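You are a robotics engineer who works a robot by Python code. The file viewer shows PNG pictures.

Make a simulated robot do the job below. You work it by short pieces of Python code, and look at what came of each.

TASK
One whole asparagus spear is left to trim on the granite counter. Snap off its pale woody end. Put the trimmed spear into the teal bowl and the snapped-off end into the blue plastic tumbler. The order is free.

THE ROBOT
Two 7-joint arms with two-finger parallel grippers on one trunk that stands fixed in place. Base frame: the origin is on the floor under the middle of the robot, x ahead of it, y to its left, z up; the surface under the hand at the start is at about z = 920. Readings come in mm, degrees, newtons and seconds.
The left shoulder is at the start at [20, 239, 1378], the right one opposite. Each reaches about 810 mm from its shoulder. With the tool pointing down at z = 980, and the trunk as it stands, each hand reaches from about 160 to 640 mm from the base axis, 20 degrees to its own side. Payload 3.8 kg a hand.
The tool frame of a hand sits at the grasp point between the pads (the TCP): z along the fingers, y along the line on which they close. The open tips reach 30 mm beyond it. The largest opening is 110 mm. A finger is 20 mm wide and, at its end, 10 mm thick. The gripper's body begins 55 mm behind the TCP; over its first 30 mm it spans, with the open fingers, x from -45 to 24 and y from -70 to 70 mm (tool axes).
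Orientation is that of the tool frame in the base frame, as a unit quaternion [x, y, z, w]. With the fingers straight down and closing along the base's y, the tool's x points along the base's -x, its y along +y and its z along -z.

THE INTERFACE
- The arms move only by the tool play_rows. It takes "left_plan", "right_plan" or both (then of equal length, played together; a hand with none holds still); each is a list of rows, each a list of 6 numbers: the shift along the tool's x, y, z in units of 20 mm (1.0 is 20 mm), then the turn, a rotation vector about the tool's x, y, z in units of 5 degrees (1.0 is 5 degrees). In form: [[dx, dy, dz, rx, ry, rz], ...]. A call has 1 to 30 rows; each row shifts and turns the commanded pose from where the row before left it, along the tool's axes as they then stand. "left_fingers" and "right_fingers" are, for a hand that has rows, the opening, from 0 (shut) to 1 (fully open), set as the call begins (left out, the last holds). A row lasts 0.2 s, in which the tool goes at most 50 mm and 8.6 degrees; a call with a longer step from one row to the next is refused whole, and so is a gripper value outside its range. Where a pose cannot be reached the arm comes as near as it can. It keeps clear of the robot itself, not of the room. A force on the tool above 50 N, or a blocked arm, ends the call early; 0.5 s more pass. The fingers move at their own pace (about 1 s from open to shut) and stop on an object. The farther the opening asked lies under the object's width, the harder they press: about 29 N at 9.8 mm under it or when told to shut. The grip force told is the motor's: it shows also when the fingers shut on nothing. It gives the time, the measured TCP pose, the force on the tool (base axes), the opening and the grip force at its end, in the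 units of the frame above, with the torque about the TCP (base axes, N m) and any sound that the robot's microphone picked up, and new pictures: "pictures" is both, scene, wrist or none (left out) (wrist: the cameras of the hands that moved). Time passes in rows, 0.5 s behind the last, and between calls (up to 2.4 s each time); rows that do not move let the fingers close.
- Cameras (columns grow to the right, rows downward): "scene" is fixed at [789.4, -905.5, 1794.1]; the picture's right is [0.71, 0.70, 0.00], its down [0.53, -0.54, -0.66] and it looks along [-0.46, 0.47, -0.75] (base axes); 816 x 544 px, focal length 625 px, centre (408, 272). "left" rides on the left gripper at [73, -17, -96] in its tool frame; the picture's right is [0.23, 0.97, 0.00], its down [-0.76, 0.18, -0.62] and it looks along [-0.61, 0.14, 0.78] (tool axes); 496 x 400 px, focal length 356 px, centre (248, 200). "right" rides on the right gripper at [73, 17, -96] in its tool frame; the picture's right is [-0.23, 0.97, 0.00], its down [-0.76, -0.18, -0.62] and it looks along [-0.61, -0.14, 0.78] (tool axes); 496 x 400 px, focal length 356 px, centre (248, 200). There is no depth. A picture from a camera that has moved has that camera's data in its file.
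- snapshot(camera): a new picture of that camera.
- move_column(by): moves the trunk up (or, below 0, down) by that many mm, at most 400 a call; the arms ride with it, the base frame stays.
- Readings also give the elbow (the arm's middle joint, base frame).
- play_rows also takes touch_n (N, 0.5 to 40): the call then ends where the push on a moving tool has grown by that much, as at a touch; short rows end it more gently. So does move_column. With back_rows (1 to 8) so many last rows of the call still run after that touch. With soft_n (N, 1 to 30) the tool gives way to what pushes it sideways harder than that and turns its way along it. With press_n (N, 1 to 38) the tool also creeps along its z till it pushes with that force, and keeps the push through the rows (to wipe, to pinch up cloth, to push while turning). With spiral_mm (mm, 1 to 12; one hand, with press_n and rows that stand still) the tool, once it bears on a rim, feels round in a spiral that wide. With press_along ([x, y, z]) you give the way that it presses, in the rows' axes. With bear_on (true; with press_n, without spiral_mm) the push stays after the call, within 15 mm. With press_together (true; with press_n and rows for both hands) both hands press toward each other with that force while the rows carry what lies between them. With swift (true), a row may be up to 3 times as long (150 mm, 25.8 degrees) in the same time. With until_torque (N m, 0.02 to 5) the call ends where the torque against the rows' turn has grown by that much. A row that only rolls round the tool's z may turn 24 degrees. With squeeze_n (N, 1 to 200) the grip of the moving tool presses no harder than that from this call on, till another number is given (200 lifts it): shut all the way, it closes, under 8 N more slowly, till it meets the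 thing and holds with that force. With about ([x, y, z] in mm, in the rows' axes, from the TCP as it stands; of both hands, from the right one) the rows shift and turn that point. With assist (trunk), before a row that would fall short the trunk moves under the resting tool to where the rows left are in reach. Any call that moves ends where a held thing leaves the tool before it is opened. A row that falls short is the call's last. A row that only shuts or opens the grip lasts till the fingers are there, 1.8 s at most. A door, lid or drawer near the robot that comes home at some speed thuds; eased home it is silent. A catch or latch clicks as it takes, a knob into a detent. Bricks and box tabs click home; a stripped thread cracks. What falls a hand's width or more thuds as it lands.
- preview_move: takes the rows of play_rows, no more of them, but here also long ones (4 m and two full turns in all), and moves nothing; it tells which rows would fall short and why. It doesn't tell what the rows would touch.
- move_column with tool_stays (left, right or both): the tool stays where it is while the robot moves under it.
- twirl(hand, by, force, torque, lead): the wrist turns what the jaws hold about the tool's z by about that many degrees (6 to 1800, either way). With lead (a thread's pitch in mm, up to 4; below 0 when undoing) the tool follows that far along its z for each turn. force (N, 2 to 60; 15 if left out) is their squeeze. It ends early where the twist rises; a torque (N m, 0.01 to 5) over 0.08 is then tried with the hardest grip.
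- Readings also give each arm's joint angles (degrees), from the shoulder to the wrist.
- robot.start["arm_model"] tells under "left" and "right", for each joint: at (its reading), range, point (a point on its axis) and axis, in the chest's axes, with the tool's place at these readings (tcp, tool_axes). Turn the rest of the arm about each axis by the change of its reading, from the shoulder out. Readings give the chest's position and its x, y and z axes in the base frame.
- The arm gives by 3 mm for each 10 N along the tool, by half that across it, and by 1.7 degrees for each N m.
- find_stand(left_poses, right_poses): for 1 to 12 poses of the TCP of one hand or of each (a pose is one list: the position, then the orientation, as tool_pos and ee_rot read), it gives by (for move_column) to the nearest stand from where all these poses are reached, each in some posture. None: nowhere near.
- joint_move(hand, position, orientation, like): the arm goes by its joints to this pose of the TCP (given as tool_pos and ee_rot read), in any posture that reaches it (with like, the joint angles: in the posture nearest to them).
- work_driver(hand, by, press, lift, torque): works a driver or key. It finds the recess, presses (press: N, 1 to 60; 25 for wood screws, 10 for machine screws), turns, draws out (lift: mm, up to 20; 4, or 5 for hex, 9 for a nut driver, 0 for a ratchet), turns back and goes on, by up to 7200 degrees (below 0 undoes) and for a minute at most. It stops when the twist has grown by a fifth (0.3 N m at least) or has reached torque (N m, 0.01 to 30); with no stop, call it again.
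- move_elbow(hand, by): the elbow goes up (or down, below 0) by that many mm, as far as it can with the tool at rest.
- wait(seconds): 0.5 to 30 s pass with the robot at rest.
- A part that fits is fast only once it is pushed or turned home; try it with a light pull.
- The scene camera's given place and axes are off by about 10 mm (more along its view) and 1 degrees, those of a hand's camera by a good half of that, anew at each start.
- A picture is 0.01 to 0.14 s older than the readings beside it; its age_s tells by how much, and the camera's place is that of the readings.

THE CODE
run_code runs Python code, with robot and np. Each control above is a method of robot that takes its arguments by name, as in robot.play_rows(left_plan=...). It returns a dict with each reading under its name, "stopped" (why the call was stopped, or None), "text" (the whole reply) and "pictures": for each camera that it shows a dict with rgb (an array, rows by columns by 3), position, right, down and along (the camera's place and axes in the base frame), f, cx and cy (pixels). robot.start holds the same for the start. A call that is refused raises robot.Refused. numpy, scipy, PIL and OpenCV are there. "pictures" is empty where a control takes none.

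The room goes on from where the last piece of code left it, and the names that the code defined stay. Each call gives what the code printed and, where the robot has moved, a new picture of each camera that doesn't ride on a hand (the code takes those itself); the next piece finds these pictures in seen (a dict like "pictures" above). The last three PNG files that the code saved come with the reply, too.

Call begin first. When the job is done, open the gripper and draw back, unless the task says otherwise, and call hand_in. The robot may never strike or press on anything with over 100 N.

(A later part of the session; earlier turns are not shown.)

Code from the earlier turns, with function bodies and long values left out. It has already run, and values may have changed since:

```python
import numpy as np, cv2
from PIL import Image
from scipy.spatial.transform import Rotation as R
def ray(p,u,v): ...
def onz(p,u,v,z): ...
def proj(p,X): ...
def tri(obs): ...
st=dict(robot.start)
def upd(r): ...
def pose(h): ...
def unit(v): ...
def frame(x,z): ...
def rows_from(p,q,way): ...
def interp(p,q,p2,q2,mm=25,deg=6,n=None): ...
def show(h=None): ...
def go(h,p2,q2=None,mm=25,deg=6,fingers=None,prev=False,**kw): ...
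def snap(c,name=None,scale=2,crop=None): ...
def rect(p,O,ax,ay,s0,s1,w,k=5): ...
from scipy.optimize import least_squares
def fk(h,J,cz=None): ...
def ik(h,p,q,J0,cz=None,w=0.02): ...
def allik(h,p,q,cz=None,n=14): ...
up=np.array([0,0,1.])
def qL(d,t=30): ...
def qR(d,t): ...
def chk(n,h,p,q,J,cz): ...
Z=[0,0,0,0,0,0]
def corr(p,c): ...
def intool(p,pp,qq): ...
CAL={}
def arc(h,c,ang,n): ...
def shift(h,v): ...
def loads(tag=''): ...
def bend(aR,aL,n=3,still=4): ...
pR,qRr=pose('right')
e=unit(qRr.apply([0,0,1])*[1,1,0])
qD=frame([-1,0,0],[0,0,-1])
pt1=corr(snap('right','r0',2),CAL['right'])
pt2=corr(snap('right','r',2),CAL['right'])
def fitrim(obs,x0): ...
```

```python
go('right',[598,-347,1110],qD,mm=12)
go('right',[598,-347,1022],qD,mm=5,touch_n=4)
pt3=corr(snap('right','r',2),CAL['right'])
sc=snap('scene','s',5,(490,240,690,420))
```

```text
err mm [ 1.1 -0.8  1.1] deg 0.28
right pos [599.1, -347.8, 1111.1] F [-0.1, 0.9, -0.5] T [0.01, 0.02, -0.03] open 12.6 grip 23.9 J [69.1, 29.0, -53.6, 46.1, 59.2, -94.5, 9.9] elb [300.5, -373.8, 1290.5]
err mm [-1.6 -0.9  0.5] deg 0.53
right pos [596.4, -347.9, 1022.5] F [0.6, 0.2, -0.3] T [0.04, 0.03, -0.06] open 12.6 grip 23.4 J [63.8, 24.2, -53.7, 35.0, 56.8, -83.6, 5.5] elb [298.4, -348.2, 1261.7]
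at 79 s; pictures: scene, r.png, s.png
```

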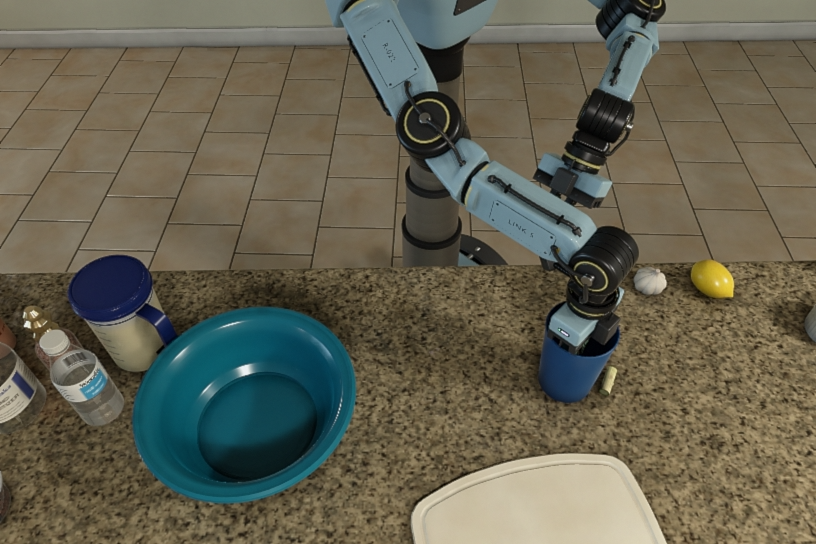

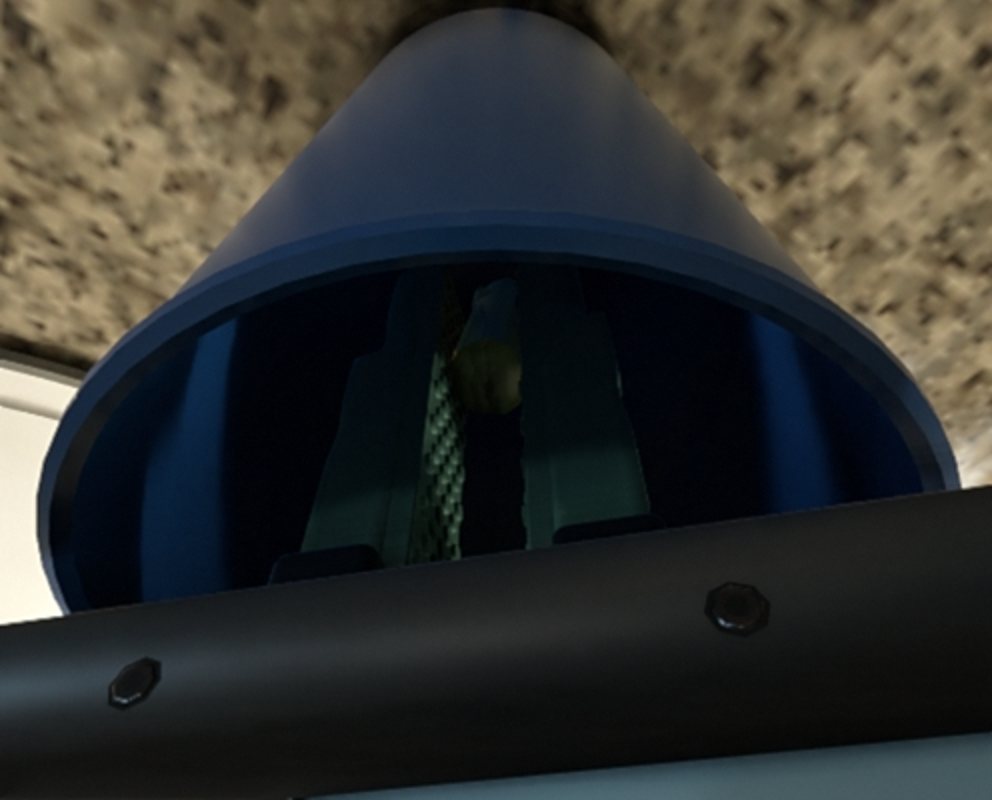

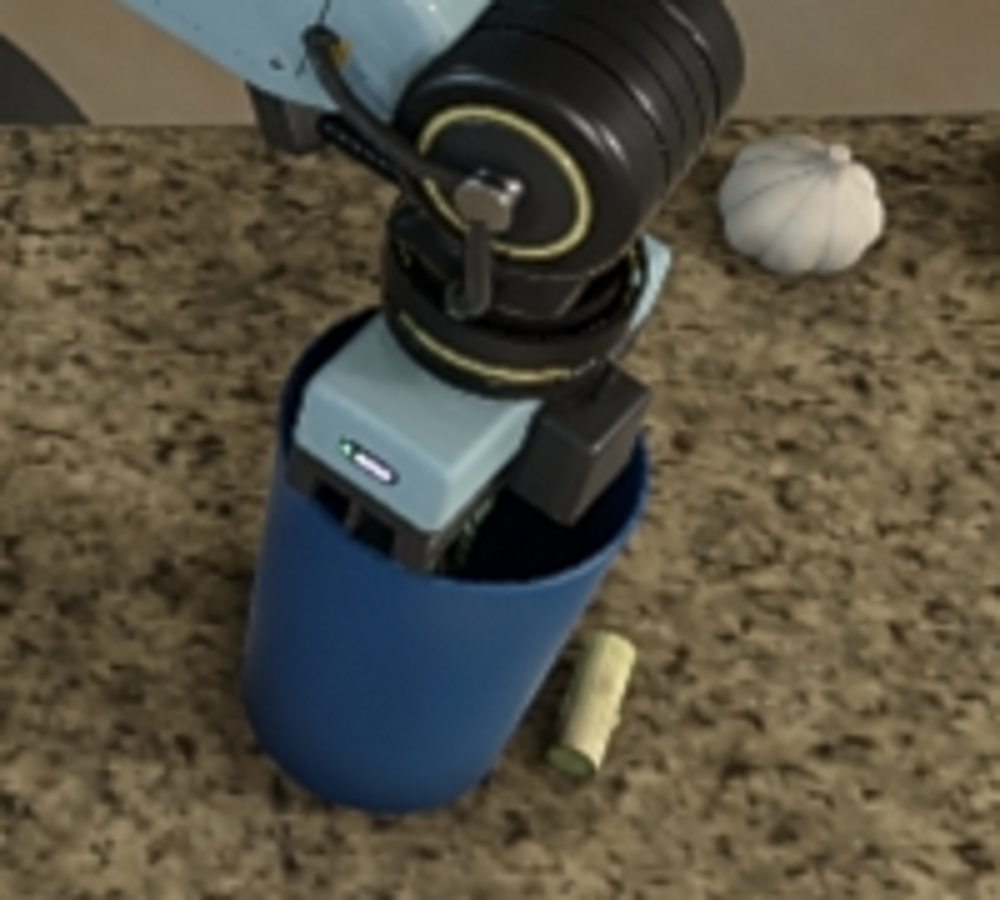

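```python
r=upd(robot.play_rows(right_plan=[Z]*5,right_fingers=0.25));print(r['stopped']);show('right')
print([ln for ln in r['text'].split('\n') if not ln.startswith(('left_','right_','chest','trunk','t:'))])
go('right',[598,-347,1130],qD,mm=10)
go('right',[600,-347,1160],frame([-1,0,0],[-0.2,0,-1]),mm=10,deg=3,fingers=0.5)
pt4=corr(snap('right','r',2),CAL['right'])
im=(255*(pt4['rgb']/255.)**0.5).astype('u1');Image.fromarray(im).resize((992,800),Image.BICUBIC).save('rg.png')
```

```text
None
right pos [596.3, -348.0, 1022.4] F [0.4, -0.6, 0.9] T [0.01, 0.0, -0.02] open 27.5 grip 0.1 J [63.8, 24.2, -53.7, 35.0, 56.8, -83.6, 5.5] elb [298.4, -348.2, 1261.7]
["right joints allow a turn about the tool's z of: [170.0, -180.0]"]
err mm [-1.   0.8 -0.2] deg 0.2
right pos [597.0, -346.2, 1129.8] F [-1.4, 0.2, -0.3] T [0.01, 0.01, 0.0] open 27.5 grip 0.1 J [70.1, 29.6, -53.4, 48.1, 59.3, -96.9, 11.2] elb [300.4, -377.1, 1296.4]
err mm [ 0.5 -0.7 -5.1] deg 1.69
right pos [600.5, -347.7, 1154.9] F [-0.6, 0.5, 0.4] T [-0.03, 0.02, 0.01] open 54.6 grip 0.2 J [84.0, 13.8, -57.0, 9.7, 56.8, -98.9, -5.9] elb [335.9, -293.5, 1360.5]
at 84 s; pictures: scene, r.png, rg.png
```

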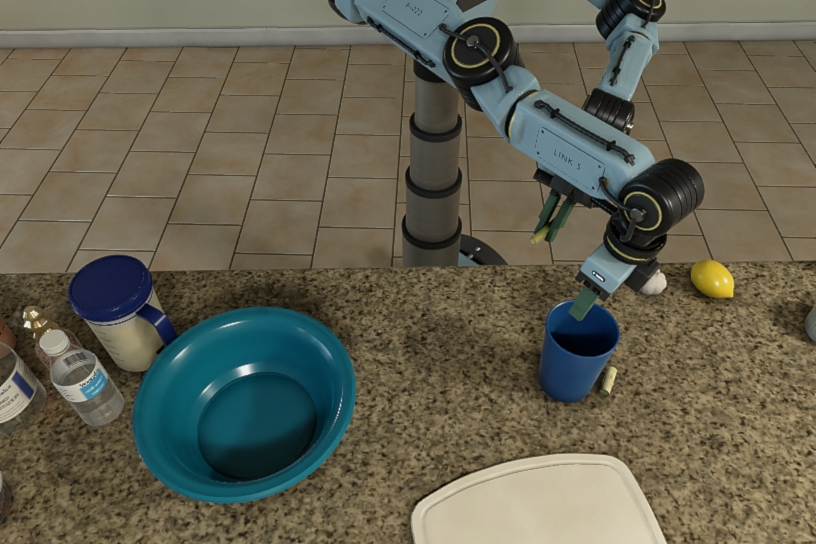

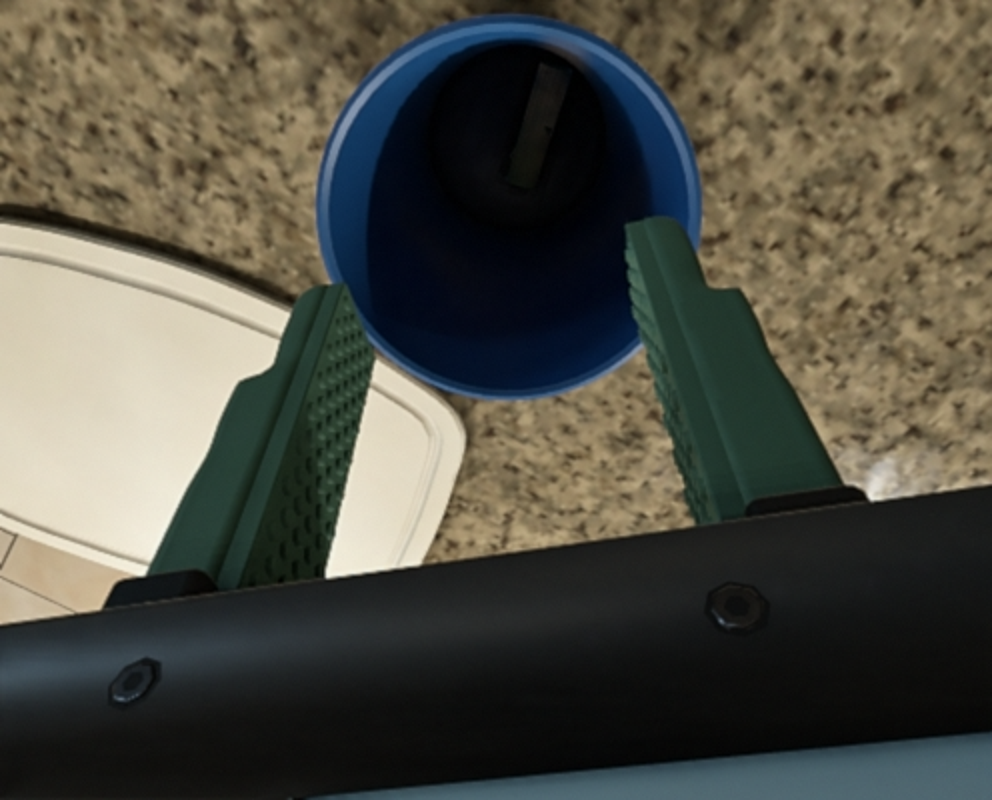

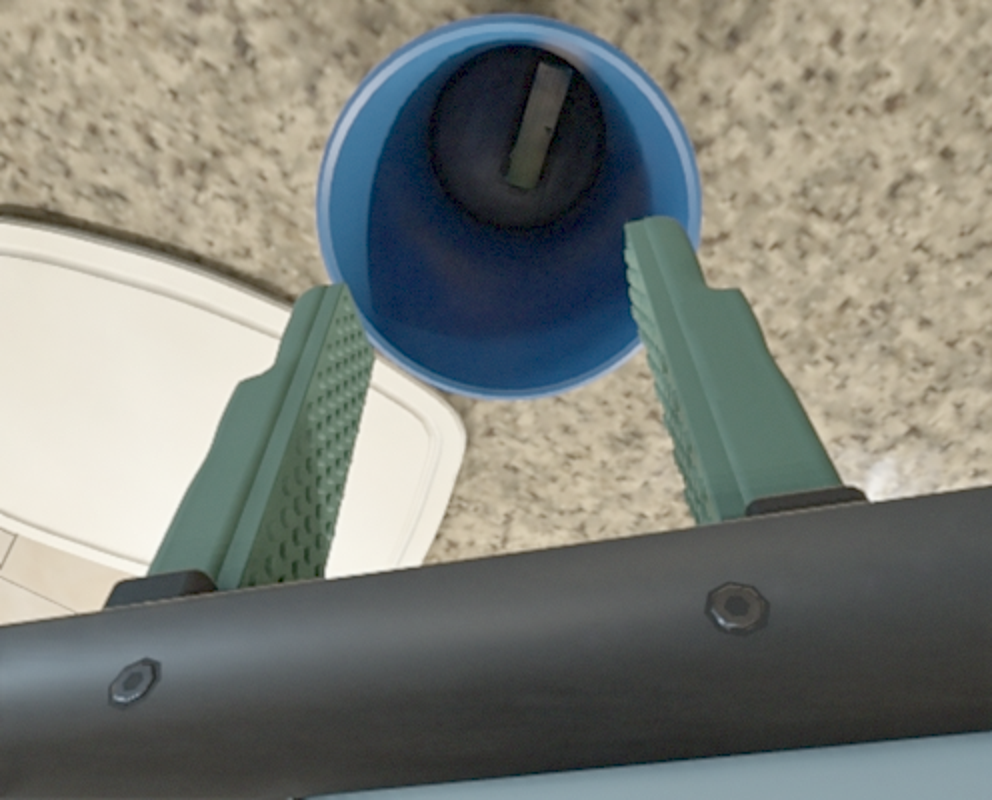

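```python
go('right',[520,-400,1185],qD,mm=15,deg=3)
go('right',[430,-440,1175],qD,mm=15,deg=3,fingers=0.4)
from scipy.spatial import cKDTree
def boxpts(lo,hi,s=6):
    g=np.meshgrid(*[np.linspace(l_,h_,max(2,int((h_-l_)/s)+1)) for l_,h_ in zip(lo,hi)]);return np.stack([x.ravel() for x in g],1)
def handpts(h,op):
    cy=-17 if h=='left' else 17
    return np.vstack([boxpts((-10,op/2,-55),(10,op/2+19,30),4),boxpts((-10,-op/2-19,-55),(10,-op/2,30),4),boxpts((-24,-70,-115),(24,70,-55)),boxpts((-45,-20,-100),(-24,20,-55)),boxpts((-45,-45,-235),(45,45,-115),9),boxpts((55,cy-22,-130),(100,cy+22,-85))])
def gap(pl_,ql_,pr_,qr_,ol=11,orr=44):
    return cKDTree(pl_+ql_.apply(handpts('left',ol))).query(pr_+qr_.apply(handpts('right',orr)))[0].min()
pL,qLl=pose('left')
dT=np.array([np.cos(np.radians(32)),0,-np.sin(np.radians(32))]);S95T=np.array([0,0,10.])
print('spear dir',qLl.apply(dT),pL+qLl.apply(S95T))
def ho(ang,phL,phR,G95,sR=150):
    dd=np.array([np.cos(np.radians(ang)),np.sin(np.radians(ang)),0])
    ql_=R.from_rotvec(dd*np.radians(phL))*qL(dd,32);pl_=G95-ql_.apply(S95T)
    qr_=R.from_rotvec(-dd*np.radians(phR))*frame(dd,-up);pr_=G95+(sR-95)*dd-qr_.apply([0,0,18])
    return pl_,ql_,pr_,qr_
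for ang in (135,160,180):
  for phL,phR in((70,70),(85,60)):
    o=ho(ang,phL,phR,np.array([470,-230,1110.]));print(ang,phL,phR,'gap',round(gap(*o)),'zL',o[1].apply([0,0,1]).round(2),'zR',o[3].apply([0,0,1]).round(2))
    chk(' L','left',o[0],o[1],np.array(st['left_joint angles']),1378);chk(' R','right',o[2],o[3],np.array(st['right_joint angles']),1378)
```

```text
err mm [-1.4  1.4  3.2] deg 0.11
right pos [518.6, -398.6, 1188.2] F [0.5, -0.2, 0.1] T [0.03, -0.01, 0.0] open 54.6 grip 0.0 J [67.5, 49.4, -51.8, 76.4, 70.3, -105.9, 19.5] elb [238.3, -464.5, 1305.9]
err mm [ 0.8  0.  -1.5] deg 0.47
right pos [430.8, -440.0, 1173.5] F [-0.8, -0.3, -0.3] T [0.0, -0.03, 0.0] open 44.0 grip 0.1 J [55.3, 67.0, -46.9, 96.1, 78.2, -102.1, 23.1] elb [150.8, -529.2, 1308.9]
spear dir [-0.02604143  0.99965468 -0.00351494] [ 438.72499449 -204.92752001 1059.638209  ]
135 70 70 gap 7 zL [-0.19 -0.94 -0.29] zR [ 0.66  0.66 -0.34]
 L [ 55. -11. -59.  41. 113. -57.  -5.] err 0.0 margin 12 elb [ 285.  152. 1213.]
 R [ -2.  54. -19. 123.  66. -25.  72.] err 0.0 margin 21 elb [  42. -492. 1178.]
135 85 60 gap 9 zL [-0.22 -0.97 -0.07] zR [ 0.61  0.61 -0.5 ]
 L [ 55. -19. -46.  23. 119. -67. -16.] err 0.0 margin 4 elb [ 275.  116. 1221.]
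 R [  3.  52. -18. 125.  59. -42.  81.] err 0.0 margin 19 elb [  59. -486. 1172.]
160 70 70 gap 7 zL [ 0.23 -0.93 -0.29] zR [ 0.32  0.88 -0.34]
 L [ 53.   1. -75.  72.  83. -20.  46.] err 0.0 margin 24 elb [ 282.  218. 1189.]
 R [  3.  45.  -8. 107. 106. -60.  25.] err 0.0 margin 37 elb [  62. -464. 1150.]
160 85 60 gap 9 zL [ 0.21 -0.98 -0.07] zR [ 0.3   0.81 -0.5 ]
 L [ 39.  -4. -58.  66. 107. -26.  10.] err 0.0 margin 19 elb [ 236.  193. 1141.]
 R [  9.  52. -15. 111.  99. -58.  36.] err 0.0 margin 33 elb [  80. -489. 1181.]
180 70 70 gap 7 zL [ 0.53 -0.8  -0.29] zR [ 0.    0.94 -0.34]
 L [ 40.  -2. -67.  82.  13. -29. 103.] err 0.0 margin 21 elb [ 237.  199. 1141.]
 R [ 19.  47. -19.  90. 119. -80.   9.] err 0.0 margin 35 elb [ 119. -470. 1174.]
180 85 60 gap 9 zL [ 0.53 -0.84 -0.07] zR [ 0.    0.87 -0.5 ]
 L [ 32.  -4. -60.  77.  17. -11.  96.] err 0.0 margin 19 elb [ 202.  190. 1115.]
 R [ 24.  53. -27.  96. 114. -75.  15.] err 0.0 margin 40 elb [ 127. -490. 1204.]
at 88 s; pictures: scene
```

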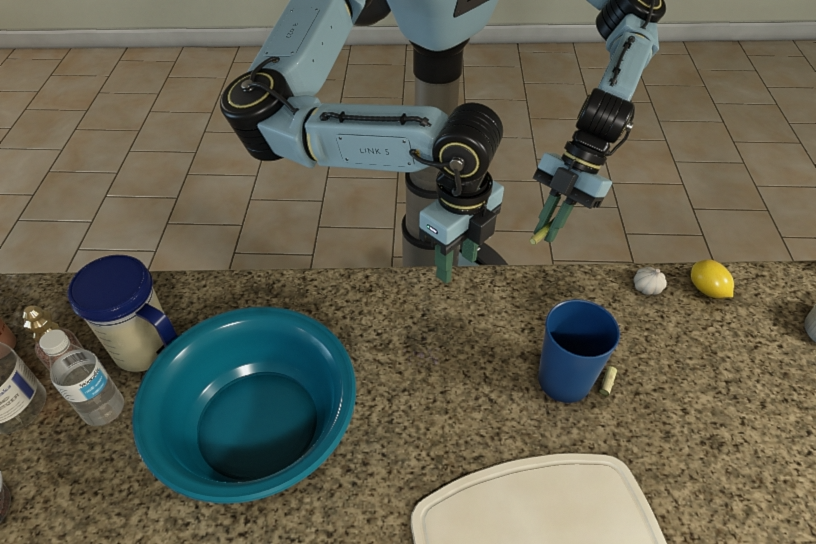

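```python
for ang,phL,phR,G in ((150,85,80,[470,-230,1110.]),(155,80,85,[470,-230,1130.]),(150,80,80,[465,-225,1130.]),(150,75,90,[465,-225,1130.])):
    o=ho(ang,phL,phR,np.array(G));print(ang,phL,phR,'gap',round(gap(*o,orr=36)),'zL',o[1].apply([0,0,1]).round(2),'zR',o[3].apply([0,0,1]).round(2),o[2].round())
    chk(' L','left',o[0],o[1],np.array(st['left_joint angles']),1378);chk(' R','right',o[2],o[3],np.array(st['right_joint angles']),1378)
o=ho(150,80,85,np.array([465,-225,1130.]))
go('left',o[0],o[1],prev=True,deg=4)
go('right',o[2]-o[3].apply([0,0,110]),o[3],prev=True,deg=4)
```

```text
150 85 80 gap 18 zL [ 0.04 -1.   -0.07] zR [ 0.49  0.85 -0.17] [ 414. -218. 1113.]
 L [ 43.  -7. -53.  55. 114. -41.   0.] err 0.0 margin 16 elb [ 248.  175. 1157.]
 R [ -5.  34.   0. 110. 103. -53.  23.] err 0.0 margin 34 elb [  26. -419. 1109.]
155 80 85 gap 18 zL [ 0.13 -0.98 -0.15] zR [ 0.42  0.9  -0.09] [ 413. -223. 1132.]
 L [ 46.  -2. -61.  67. 104. -30.  18.] err 0.0 margin 21 elb [ 260.  201. 1164.]
 R [ -2.  28.   6. 107. 106. -65.  19.] err 0.0 margin 37 elb [  38. -394. 1095.]
150 80 80 gap 17 zL [ 0.04 -0.99 -0.15] zR [ 0.49  0.85 -0.17] [ 409. -213. 1133.]
 L [ 46.  -3. -58.  64. 107. -37.  12.] err 0.0 margin 20 elb [ 260.  198. 1165.]
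 R [ -5.  31.   4. 114.  98. -57.  28.] err 0.0 margin 30 elb [  25. -407. 1101.]
150 75 90 gap 18 zL [ 0.05 -0.97 -0.22] zR [ 0.5   0.87 -0.  ] [ 408. -213. 1130.]
 L [ 49.  -1. -63.  67. 103. -35.  18.] err 0.0 margin 22 elb [ 271.  205. 1176.]
 R [ -6.  23.   8. 109. 106. -61.  17.] err 0.0 margin 35 elb [  18. -367. 1081.]
every row is in reach
every row is in reach
at 88 s; pictures: scene
```

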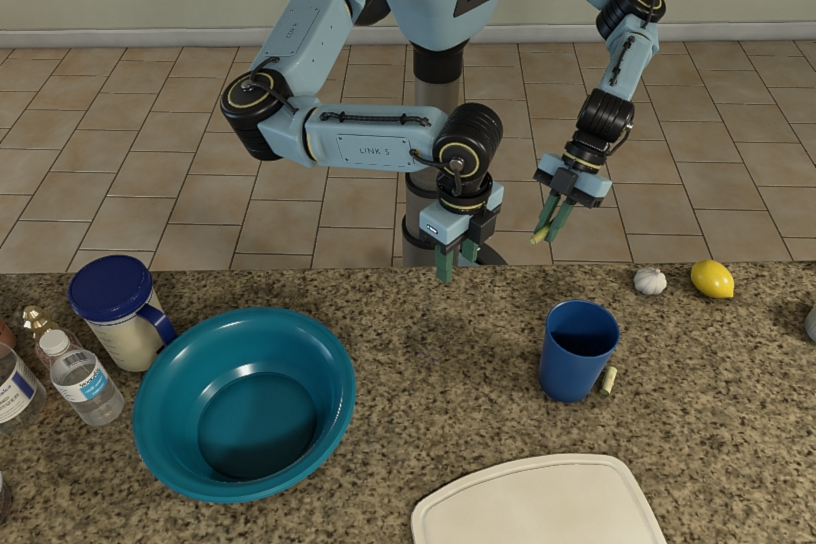

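```python
go('left',o[0],o[1],deg=3.5,mm=12)
go('right',o[2]-o[3].apply([0,0,110]),o[3],deg=4,mm=15,fingers=0.36)
ph1=corr(snap('right','r',2),CAL['right'])
phl=corr(snap('left','l',2),CAL['left'])
sc=snap('scene','s',4,(410,70,710,320))
```

```text
err mm [-1.1  1.   1.3] deg 0.49
left pos [463.5, -214.1, 1132.8] F [0.6, -0.5, 0.3] T [-0.03, -0.04, 0.02] open 10.7 grip 19.0 J [44.8, -2.8, -57.4, 65.7, 104.8, -37.3, 13.7] elb [258.6, 200.7, 1161.3]
err mm [-0.4 -1.4 -0.1] deg 0.58
right pos [353.2, -309.3, 1141.1] F [-0.9, -0.7, 0.3] T [0.02, -0.01, 0.0] open 40.1 grip 0.1 J [-22.7, 44.7, 16.0, 110.9, 129.1, -56.5, 6.5] elb [-39.1, -471.4, 1162.2]
at 99 s; pictures: scene, r.png, l.png, s.png
```

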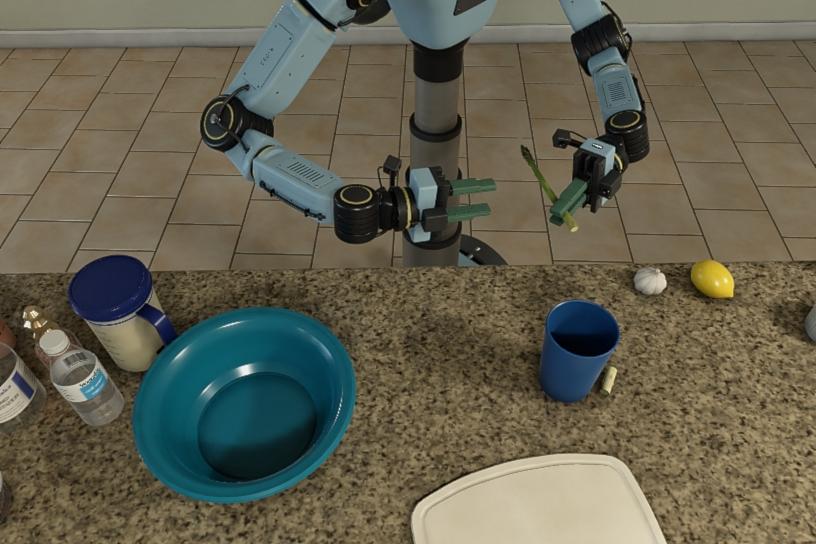

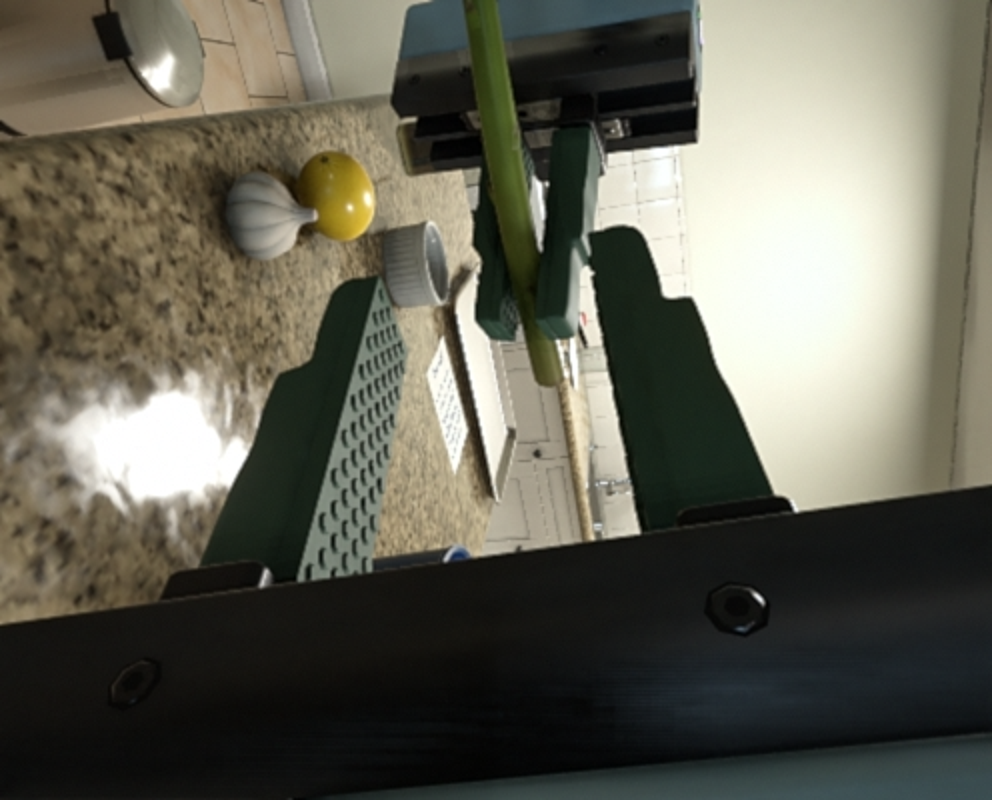

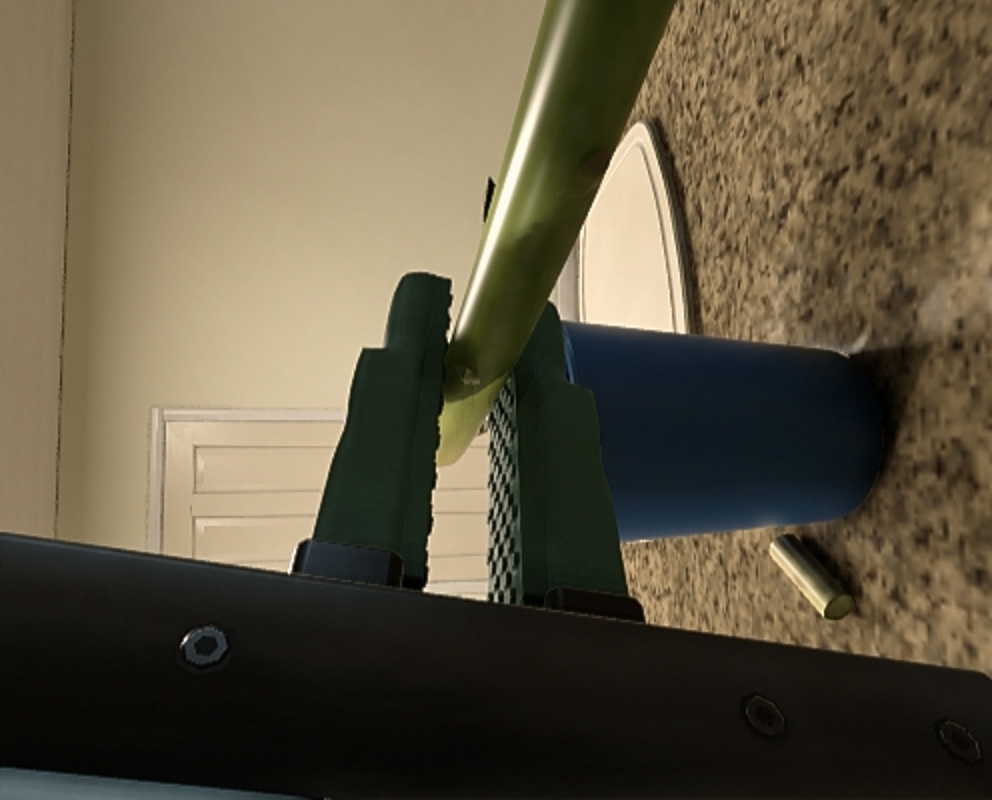

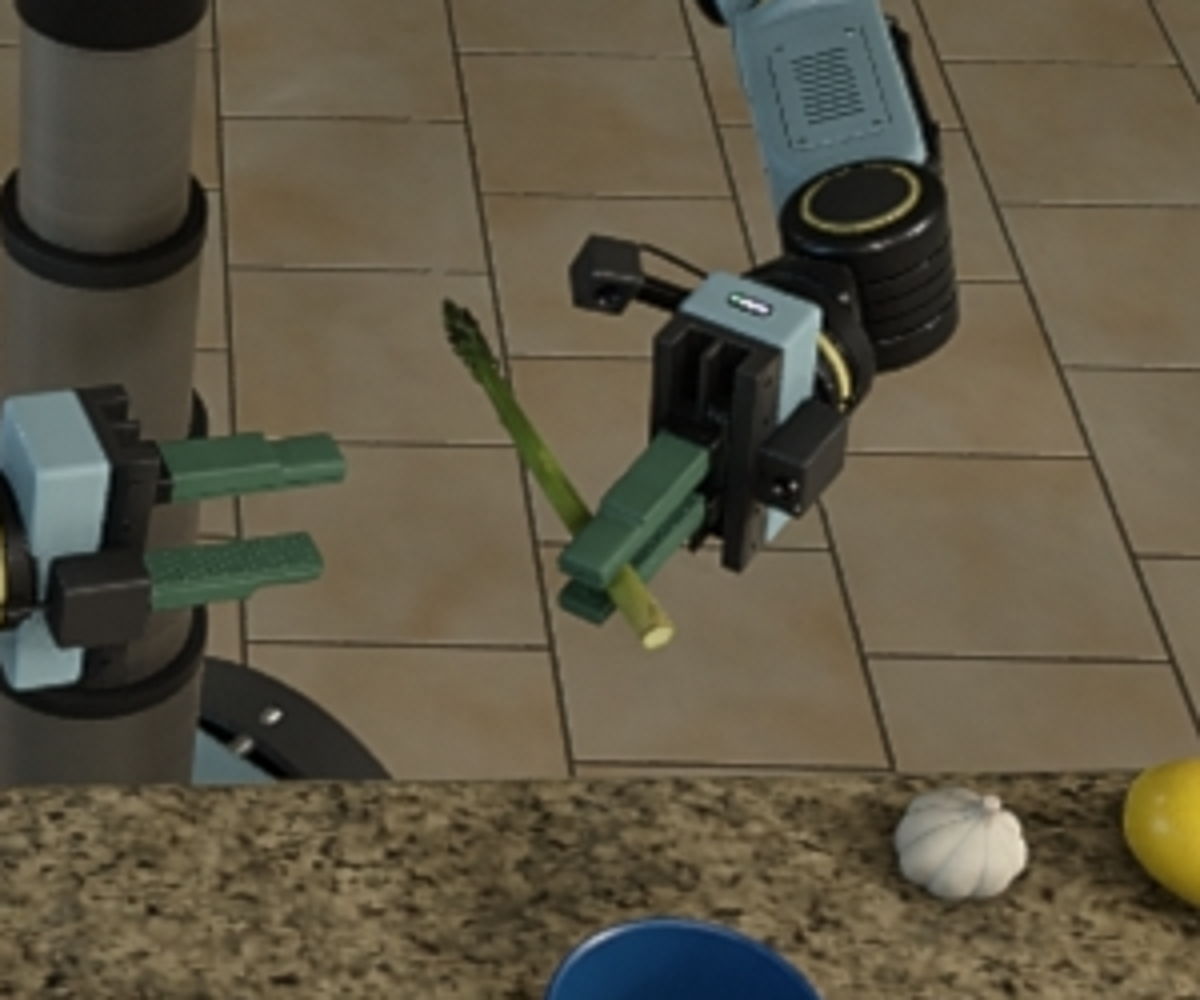

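```python
def onplane(p,uv,P0,n):
    o_,d_=ray(p,uv[0]/2,uv[1]/2);return o_+d_*((P0-o_)@n)/(d_@n)
pL,qLl=pose('left');pR,qRr=pose('right')
dS=qLl.apply(dT);nS=np.cross(dS,qLl.apply([0,1,0]));S95=pL+qLl.apply([0,0,10])
def rep(p,uvs):
    for uv in uvs:
        X=onplane(p,uv,S95,nS);print('s',round(95+(X-S95)@dS,1),'yL',round(qLl.inv().apply(X-pL)[1],1),'inR',qRr.inv().apply(X-pR).round(1))
print('R cam');rep(ph1,[(548,380),(526,280),(510,190),(500,130),(490,65),(481,5)])
print('L cam');rep(phl,[(492,330),(517,260),(543,190),(577,90),(608,5)])
Image.fromarray((255*(ph1['rgb'][0:200,200:320]/255.)**0.6).astype('u1')).resize((600,1000),Image.BICUBIC).save('a.png')
```

```text
R cam
s 49.9 yL -0.9 inR [-97.8   0.9 129.8]
s 95.5 yL -1.1 inR [-52.3   1.3 129.4]
s 129.1 yL -2.5 inR [-18.7   2.8 128.7]
s 148.4 yL -3.5 inR [  0.6   3.9 128.2]
s 167.2 yL -4.8 inR [ 19.4   5.2 127.8]
s 182.7 yL -5.9 inR [ 34.9   6.3 127.3]
L cam
s 119.5 yL -1.2 inR [-28.3   1.5 129.1]
s 140.2 yL -2.1 inR [ -7.6   2.4 128.7]
s 154.7 yL -2.5 inR [  7.    3.  128.4]
s 169.2 yL -3.3 inR [ 21.4   3.8 128.1]
s 178.0 yL -3.6 inR [ 30.3   4.1 128. ]
at 99 s; pictures: a.png
```

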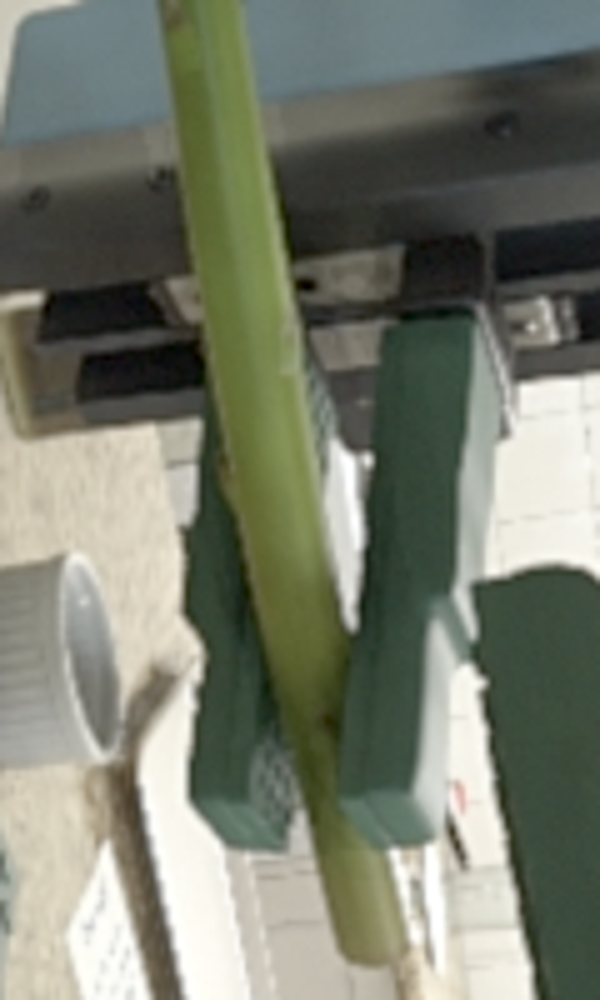

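```python
qH=qRr*R.from_rotvec([0,0,np.radians(3.3)]);pH=pR+qRr.apply([1,3.2,128.4-17])
go('right',pH-qH.apply([0,0,35]),qH,mm=10,fingers=0.3)
go('right',pH,qH,mm=4,touch_n=3)
ph2=corr(snap('right','r',2),CAL['right'])
phl2=corr(snap('left','l',2),CAL['left'])
sc=snap('scene','s',5,(450,100,680,270))
```

```text
err mm [ 1.3  1.  -0.7] deg 0.31
right pos [391.9, -241.7, 1137.2] F [0.5, -0.1, -0.8] T [0.01, -0.02, -0.01] open 33.0 grip 0.0 J [-11.3, 43.9, 0.8, 112.7, 120.7, -46.1, 16.0] elb [3.5, -464.0, 1145.7]
err mm [-0.5  0.4  0.8] deg 0.31
right pos [407.6, -212.1, 1135.7] F [-0.4, -0.3, -0.4] T [-0.03, -0.03, -0.03] open 33.0 grip 0.0 J [-5.9, 43.2, -6.2, 112.4, 117.0, -41.9, 18.7] elb [22.8, -458.4, 1137.9]
at 103 s; pictures: scene, r.png, l.png, s.png
```

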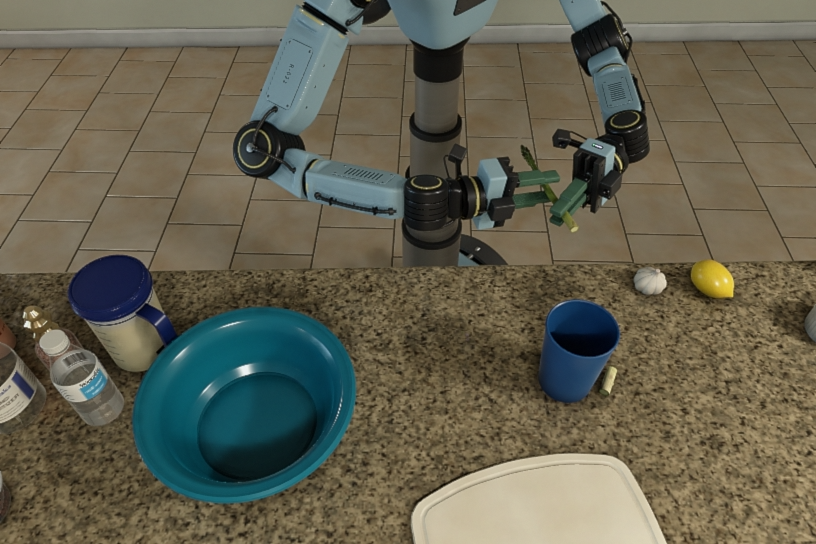

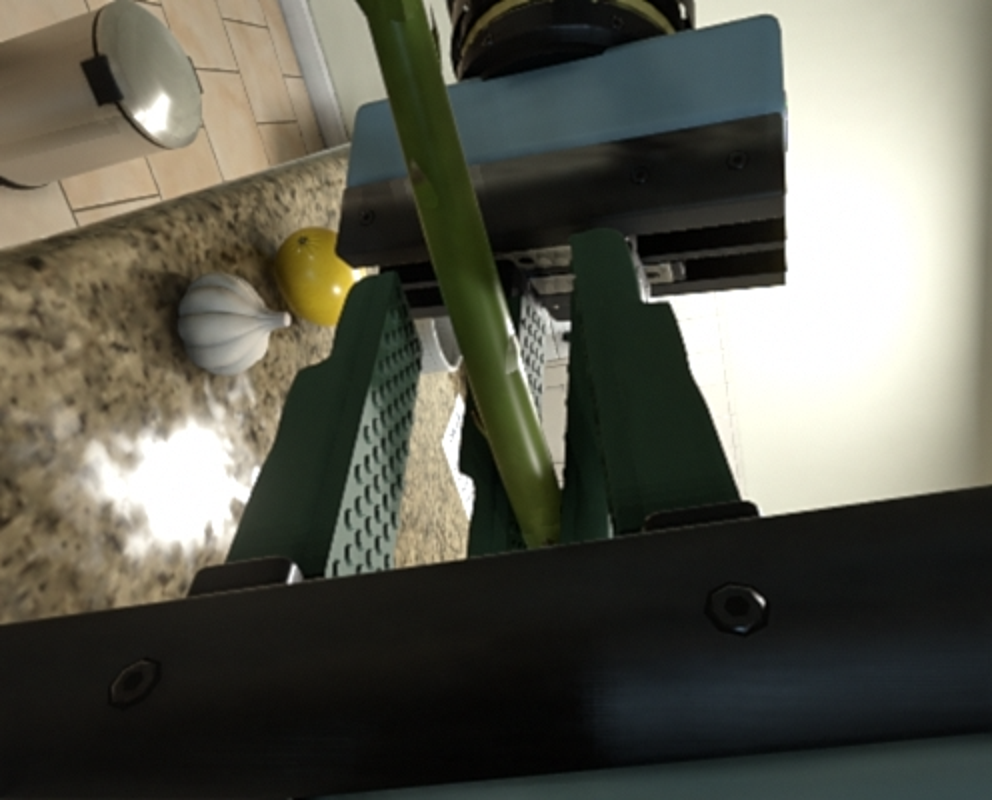

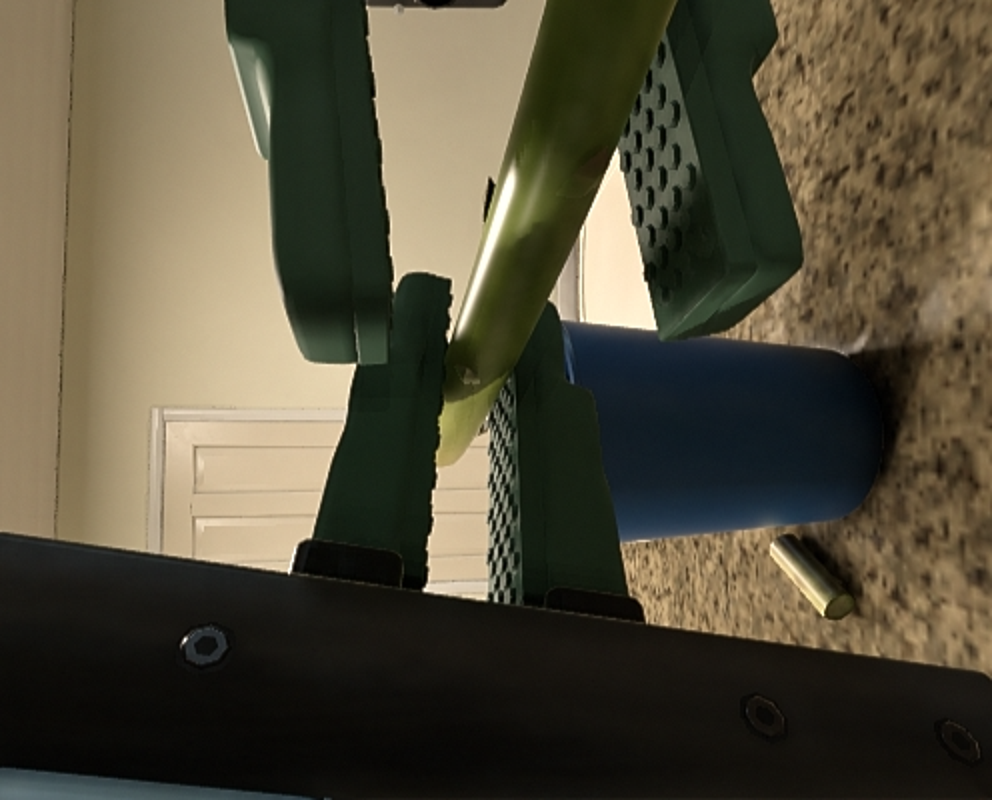

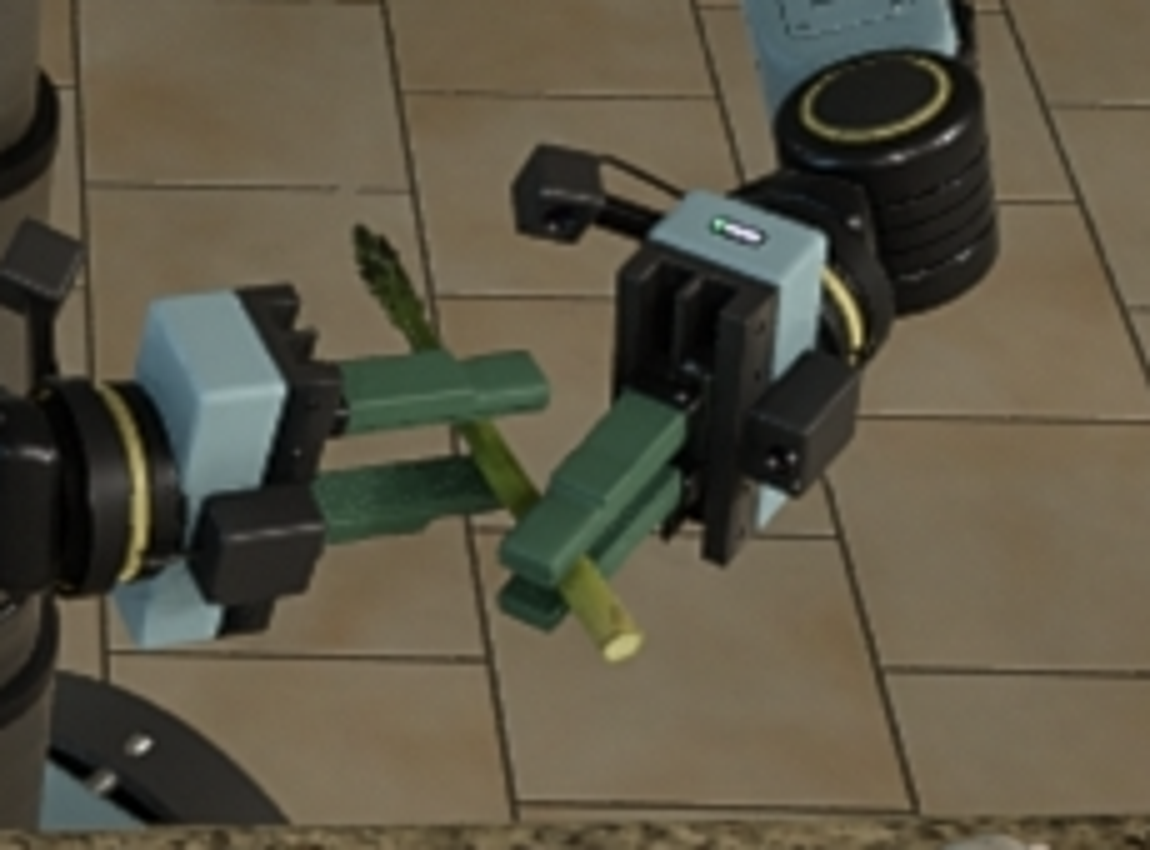

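```python
pL,qLl=pose('left');pR,qRr=pose('right')
dS=qLl.apply(dT);nS=np.cross(dS,qLl.apply([0,1,0]));S95=pL+qLl.apply([0,0,10])
print('R cam');rep(ph2,[(520,460),(497,390),(475,310),(462,260),(440,180),(415,80)])
print('L cam');rep(phl2,[(492,330),(517,260),(543,190),(577,90),(608,5)])
for X in [(9.5,16.5,30),(-9.5,16.5,30),(9.5,-16.5,30),(-9.5,-16.5,30)]:print(X,proj(phl2,pR+qRr.apply(X))*2,proj(ph2,pR+qRr.apply(X))*2)
```

```text
R cam
s 117.9 yL -1.1 inR [-32.   -0.6  17.8]
s 137.5 yL -1.7 inR [-12.3  -1.2  17.4]
s 156.4 yL -3.1 inR [ 6.6 -0.9 16.9]
s 166.6 yL -4.0 inR [16.8 -0.7 16.6]
s 180.9 yL -5.0 inR [31.1 -0.5 16.2]
s 196.0 yL -6.4 inR [46.2  0.  15.7]
L cam
s 119.7 yL -1.2 inR [-30.2  -0.6  17.7]
s 140.4 yL -2.1 inR [-9.5 -1.  17.3]
s 154.9 yL -2.6 inR [ 5.  -1.4 17.1]
s 169.3 yL -3.3 inR [19.5 -1.5 16.8]
s 178.2 yL -3.6 inR [28.3 -1.7 16.6]
(9.5, 16.5, 30) [384.91346717 287.64247521] [564.07896662 242.23186865]
(-9.5, 16.5, 30) [385.61258723 363.30118014] [579.22801677 326.2167779 ]
(9.5, -16.5, 30) [718.81905033 270.37034326] [394.86073508 276.45065614]
(-9.5, -16.5, 30) [652.45451154 344.56013572] [422.73412177 355.13411066]
at 103 s; pictures: none, as the robot has not moved
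```

```python
r=upd(robot.play_rows(right_plan=[[0,-1.0/20,0,0,0,0],Z,Z],right_fingers=0.19));show('right');print(qRr.inv().apply(pose('right')[0]-pR))
r=upd(robot.play_rows(left_plan=[Z]*4,left_fingers=0.0,squeeze_n=7));show('left')
ph3=corr(snap('right','r',2),CAL['right'])
phl3=corr(snap('left','l',2),CAL['left'])
```

```text
right pos [407.2, -212.5, 1133.3] F [0.0, -0.4, -0.3] T [0.02, 0.02, 0.01] open 21.1 grip 0.0 J [-5.9, 43.1, -6.2, 112.3, 117.0, -42.0, 18.5] elb [28.6, -456.3, 1140.5]
[ 0.01594357 -2.44240769 -0.33821662]
left pos [462.2, -215.1, 1134.1] F [-0.6, -0.2, 0.0] T [0.03, -0.04, 0.01] open 11.7 grip 7.2 J [44.7, -2.9, -57.4, 65.5, 104.9, -37.4, 13.4] elb [258.5, 194.2, 1164.0]
at 105 s; pictures: scene, r.png, l.png
```

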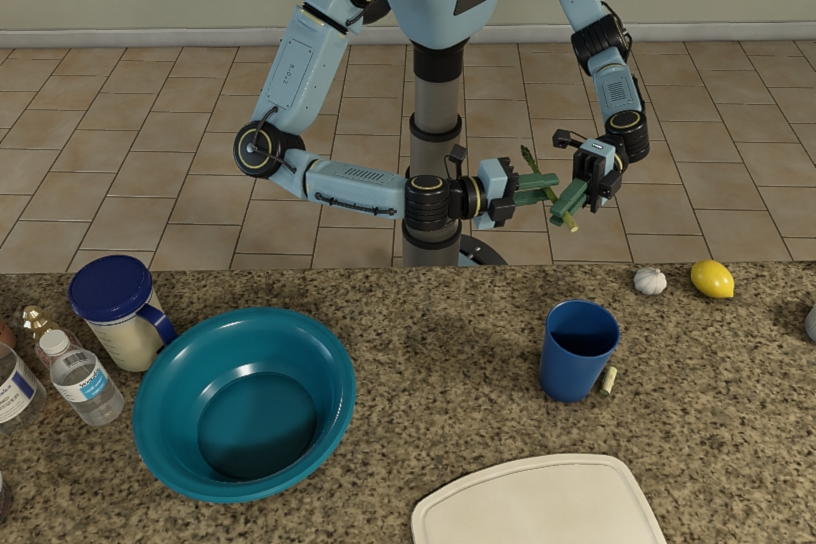

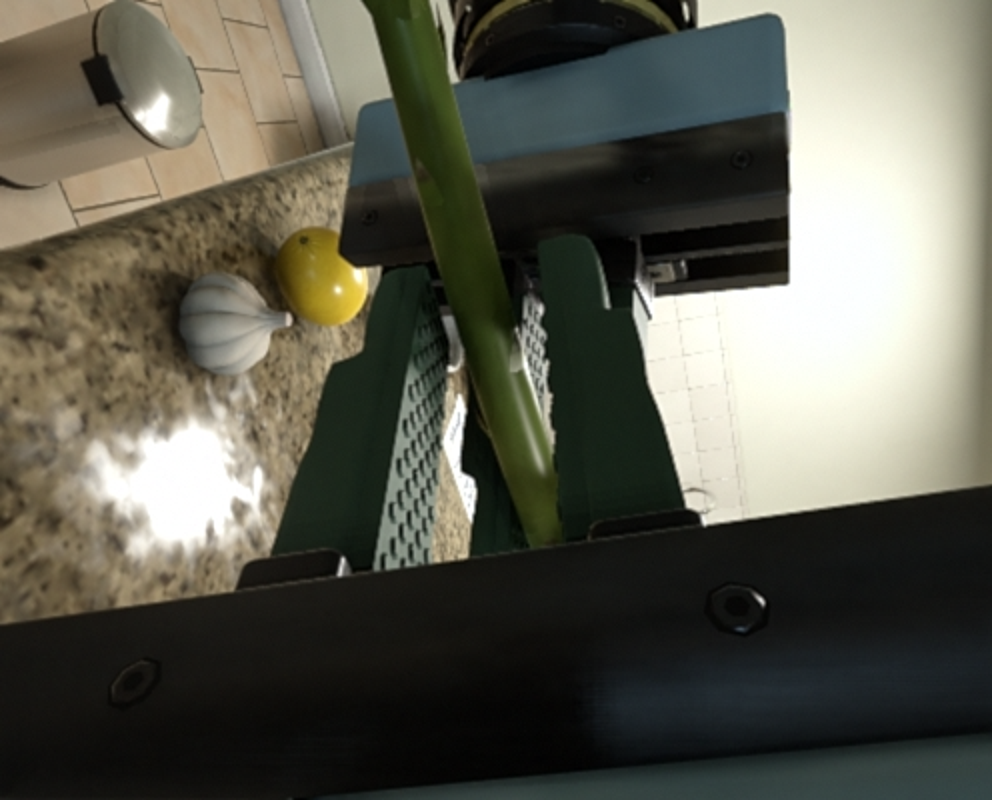

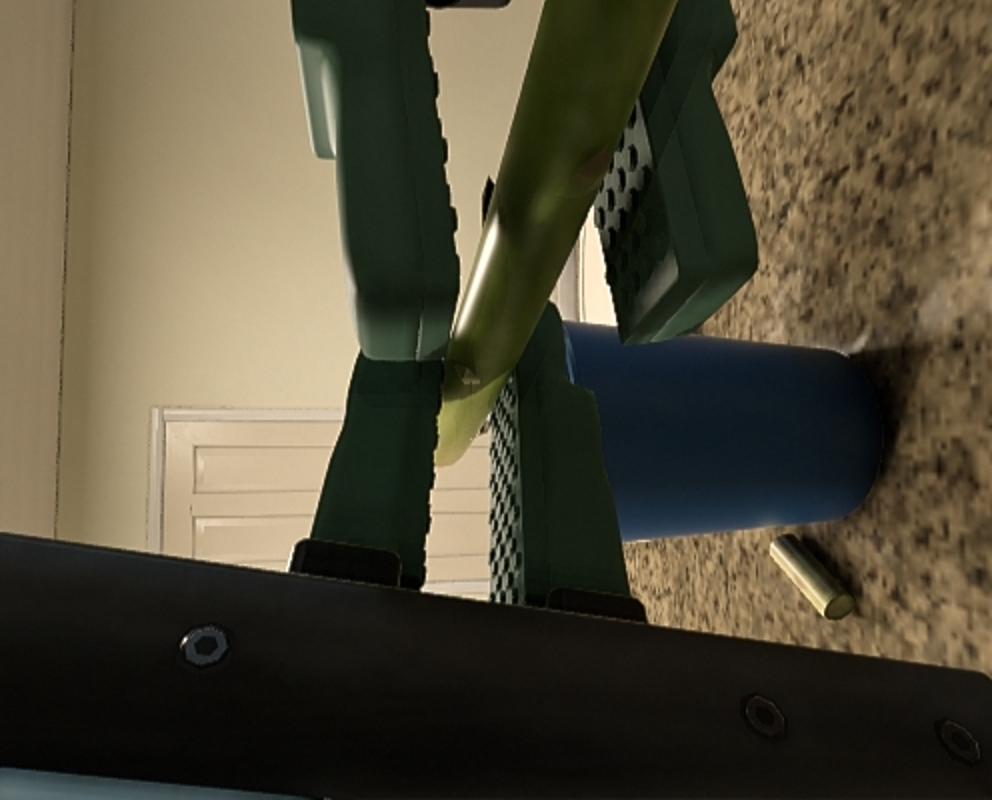

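```python
r=upd(robot.play_rows(right_plan=[Z]*8,right_fingers=0.0,squeeze_n=6));print(r['stopped']);show()
ph3=corr(snap('right','r',2),CAL['right'])
phl3=corr(snap('left','l',2),CAL['left'])
```

```text
None
left pos [462.2, -215.1, 1134.1] F [0.2, -0.9, 0.2] T [0.02, 0.02, -0.01] open 11.6 grip 6.7 J [44.7, -2.9, -57.4, 65.5, 104.9, -37.4, 13.5] elb [258.5, 194.2, 1164.0]
right pos [407.2, -212.5, 1133.3] F [-0.8, -0.4, -0.3] T [0.01, 0.03, 0.01] open 10.4 grip 7.6 J [-5.9, 43.1, -6.2, 112.3, 117.0, -42.0, 18.4] elb [28.6, -456.3, 1140.5]
at 108 s; pictures: scene, r.png, l.png
```

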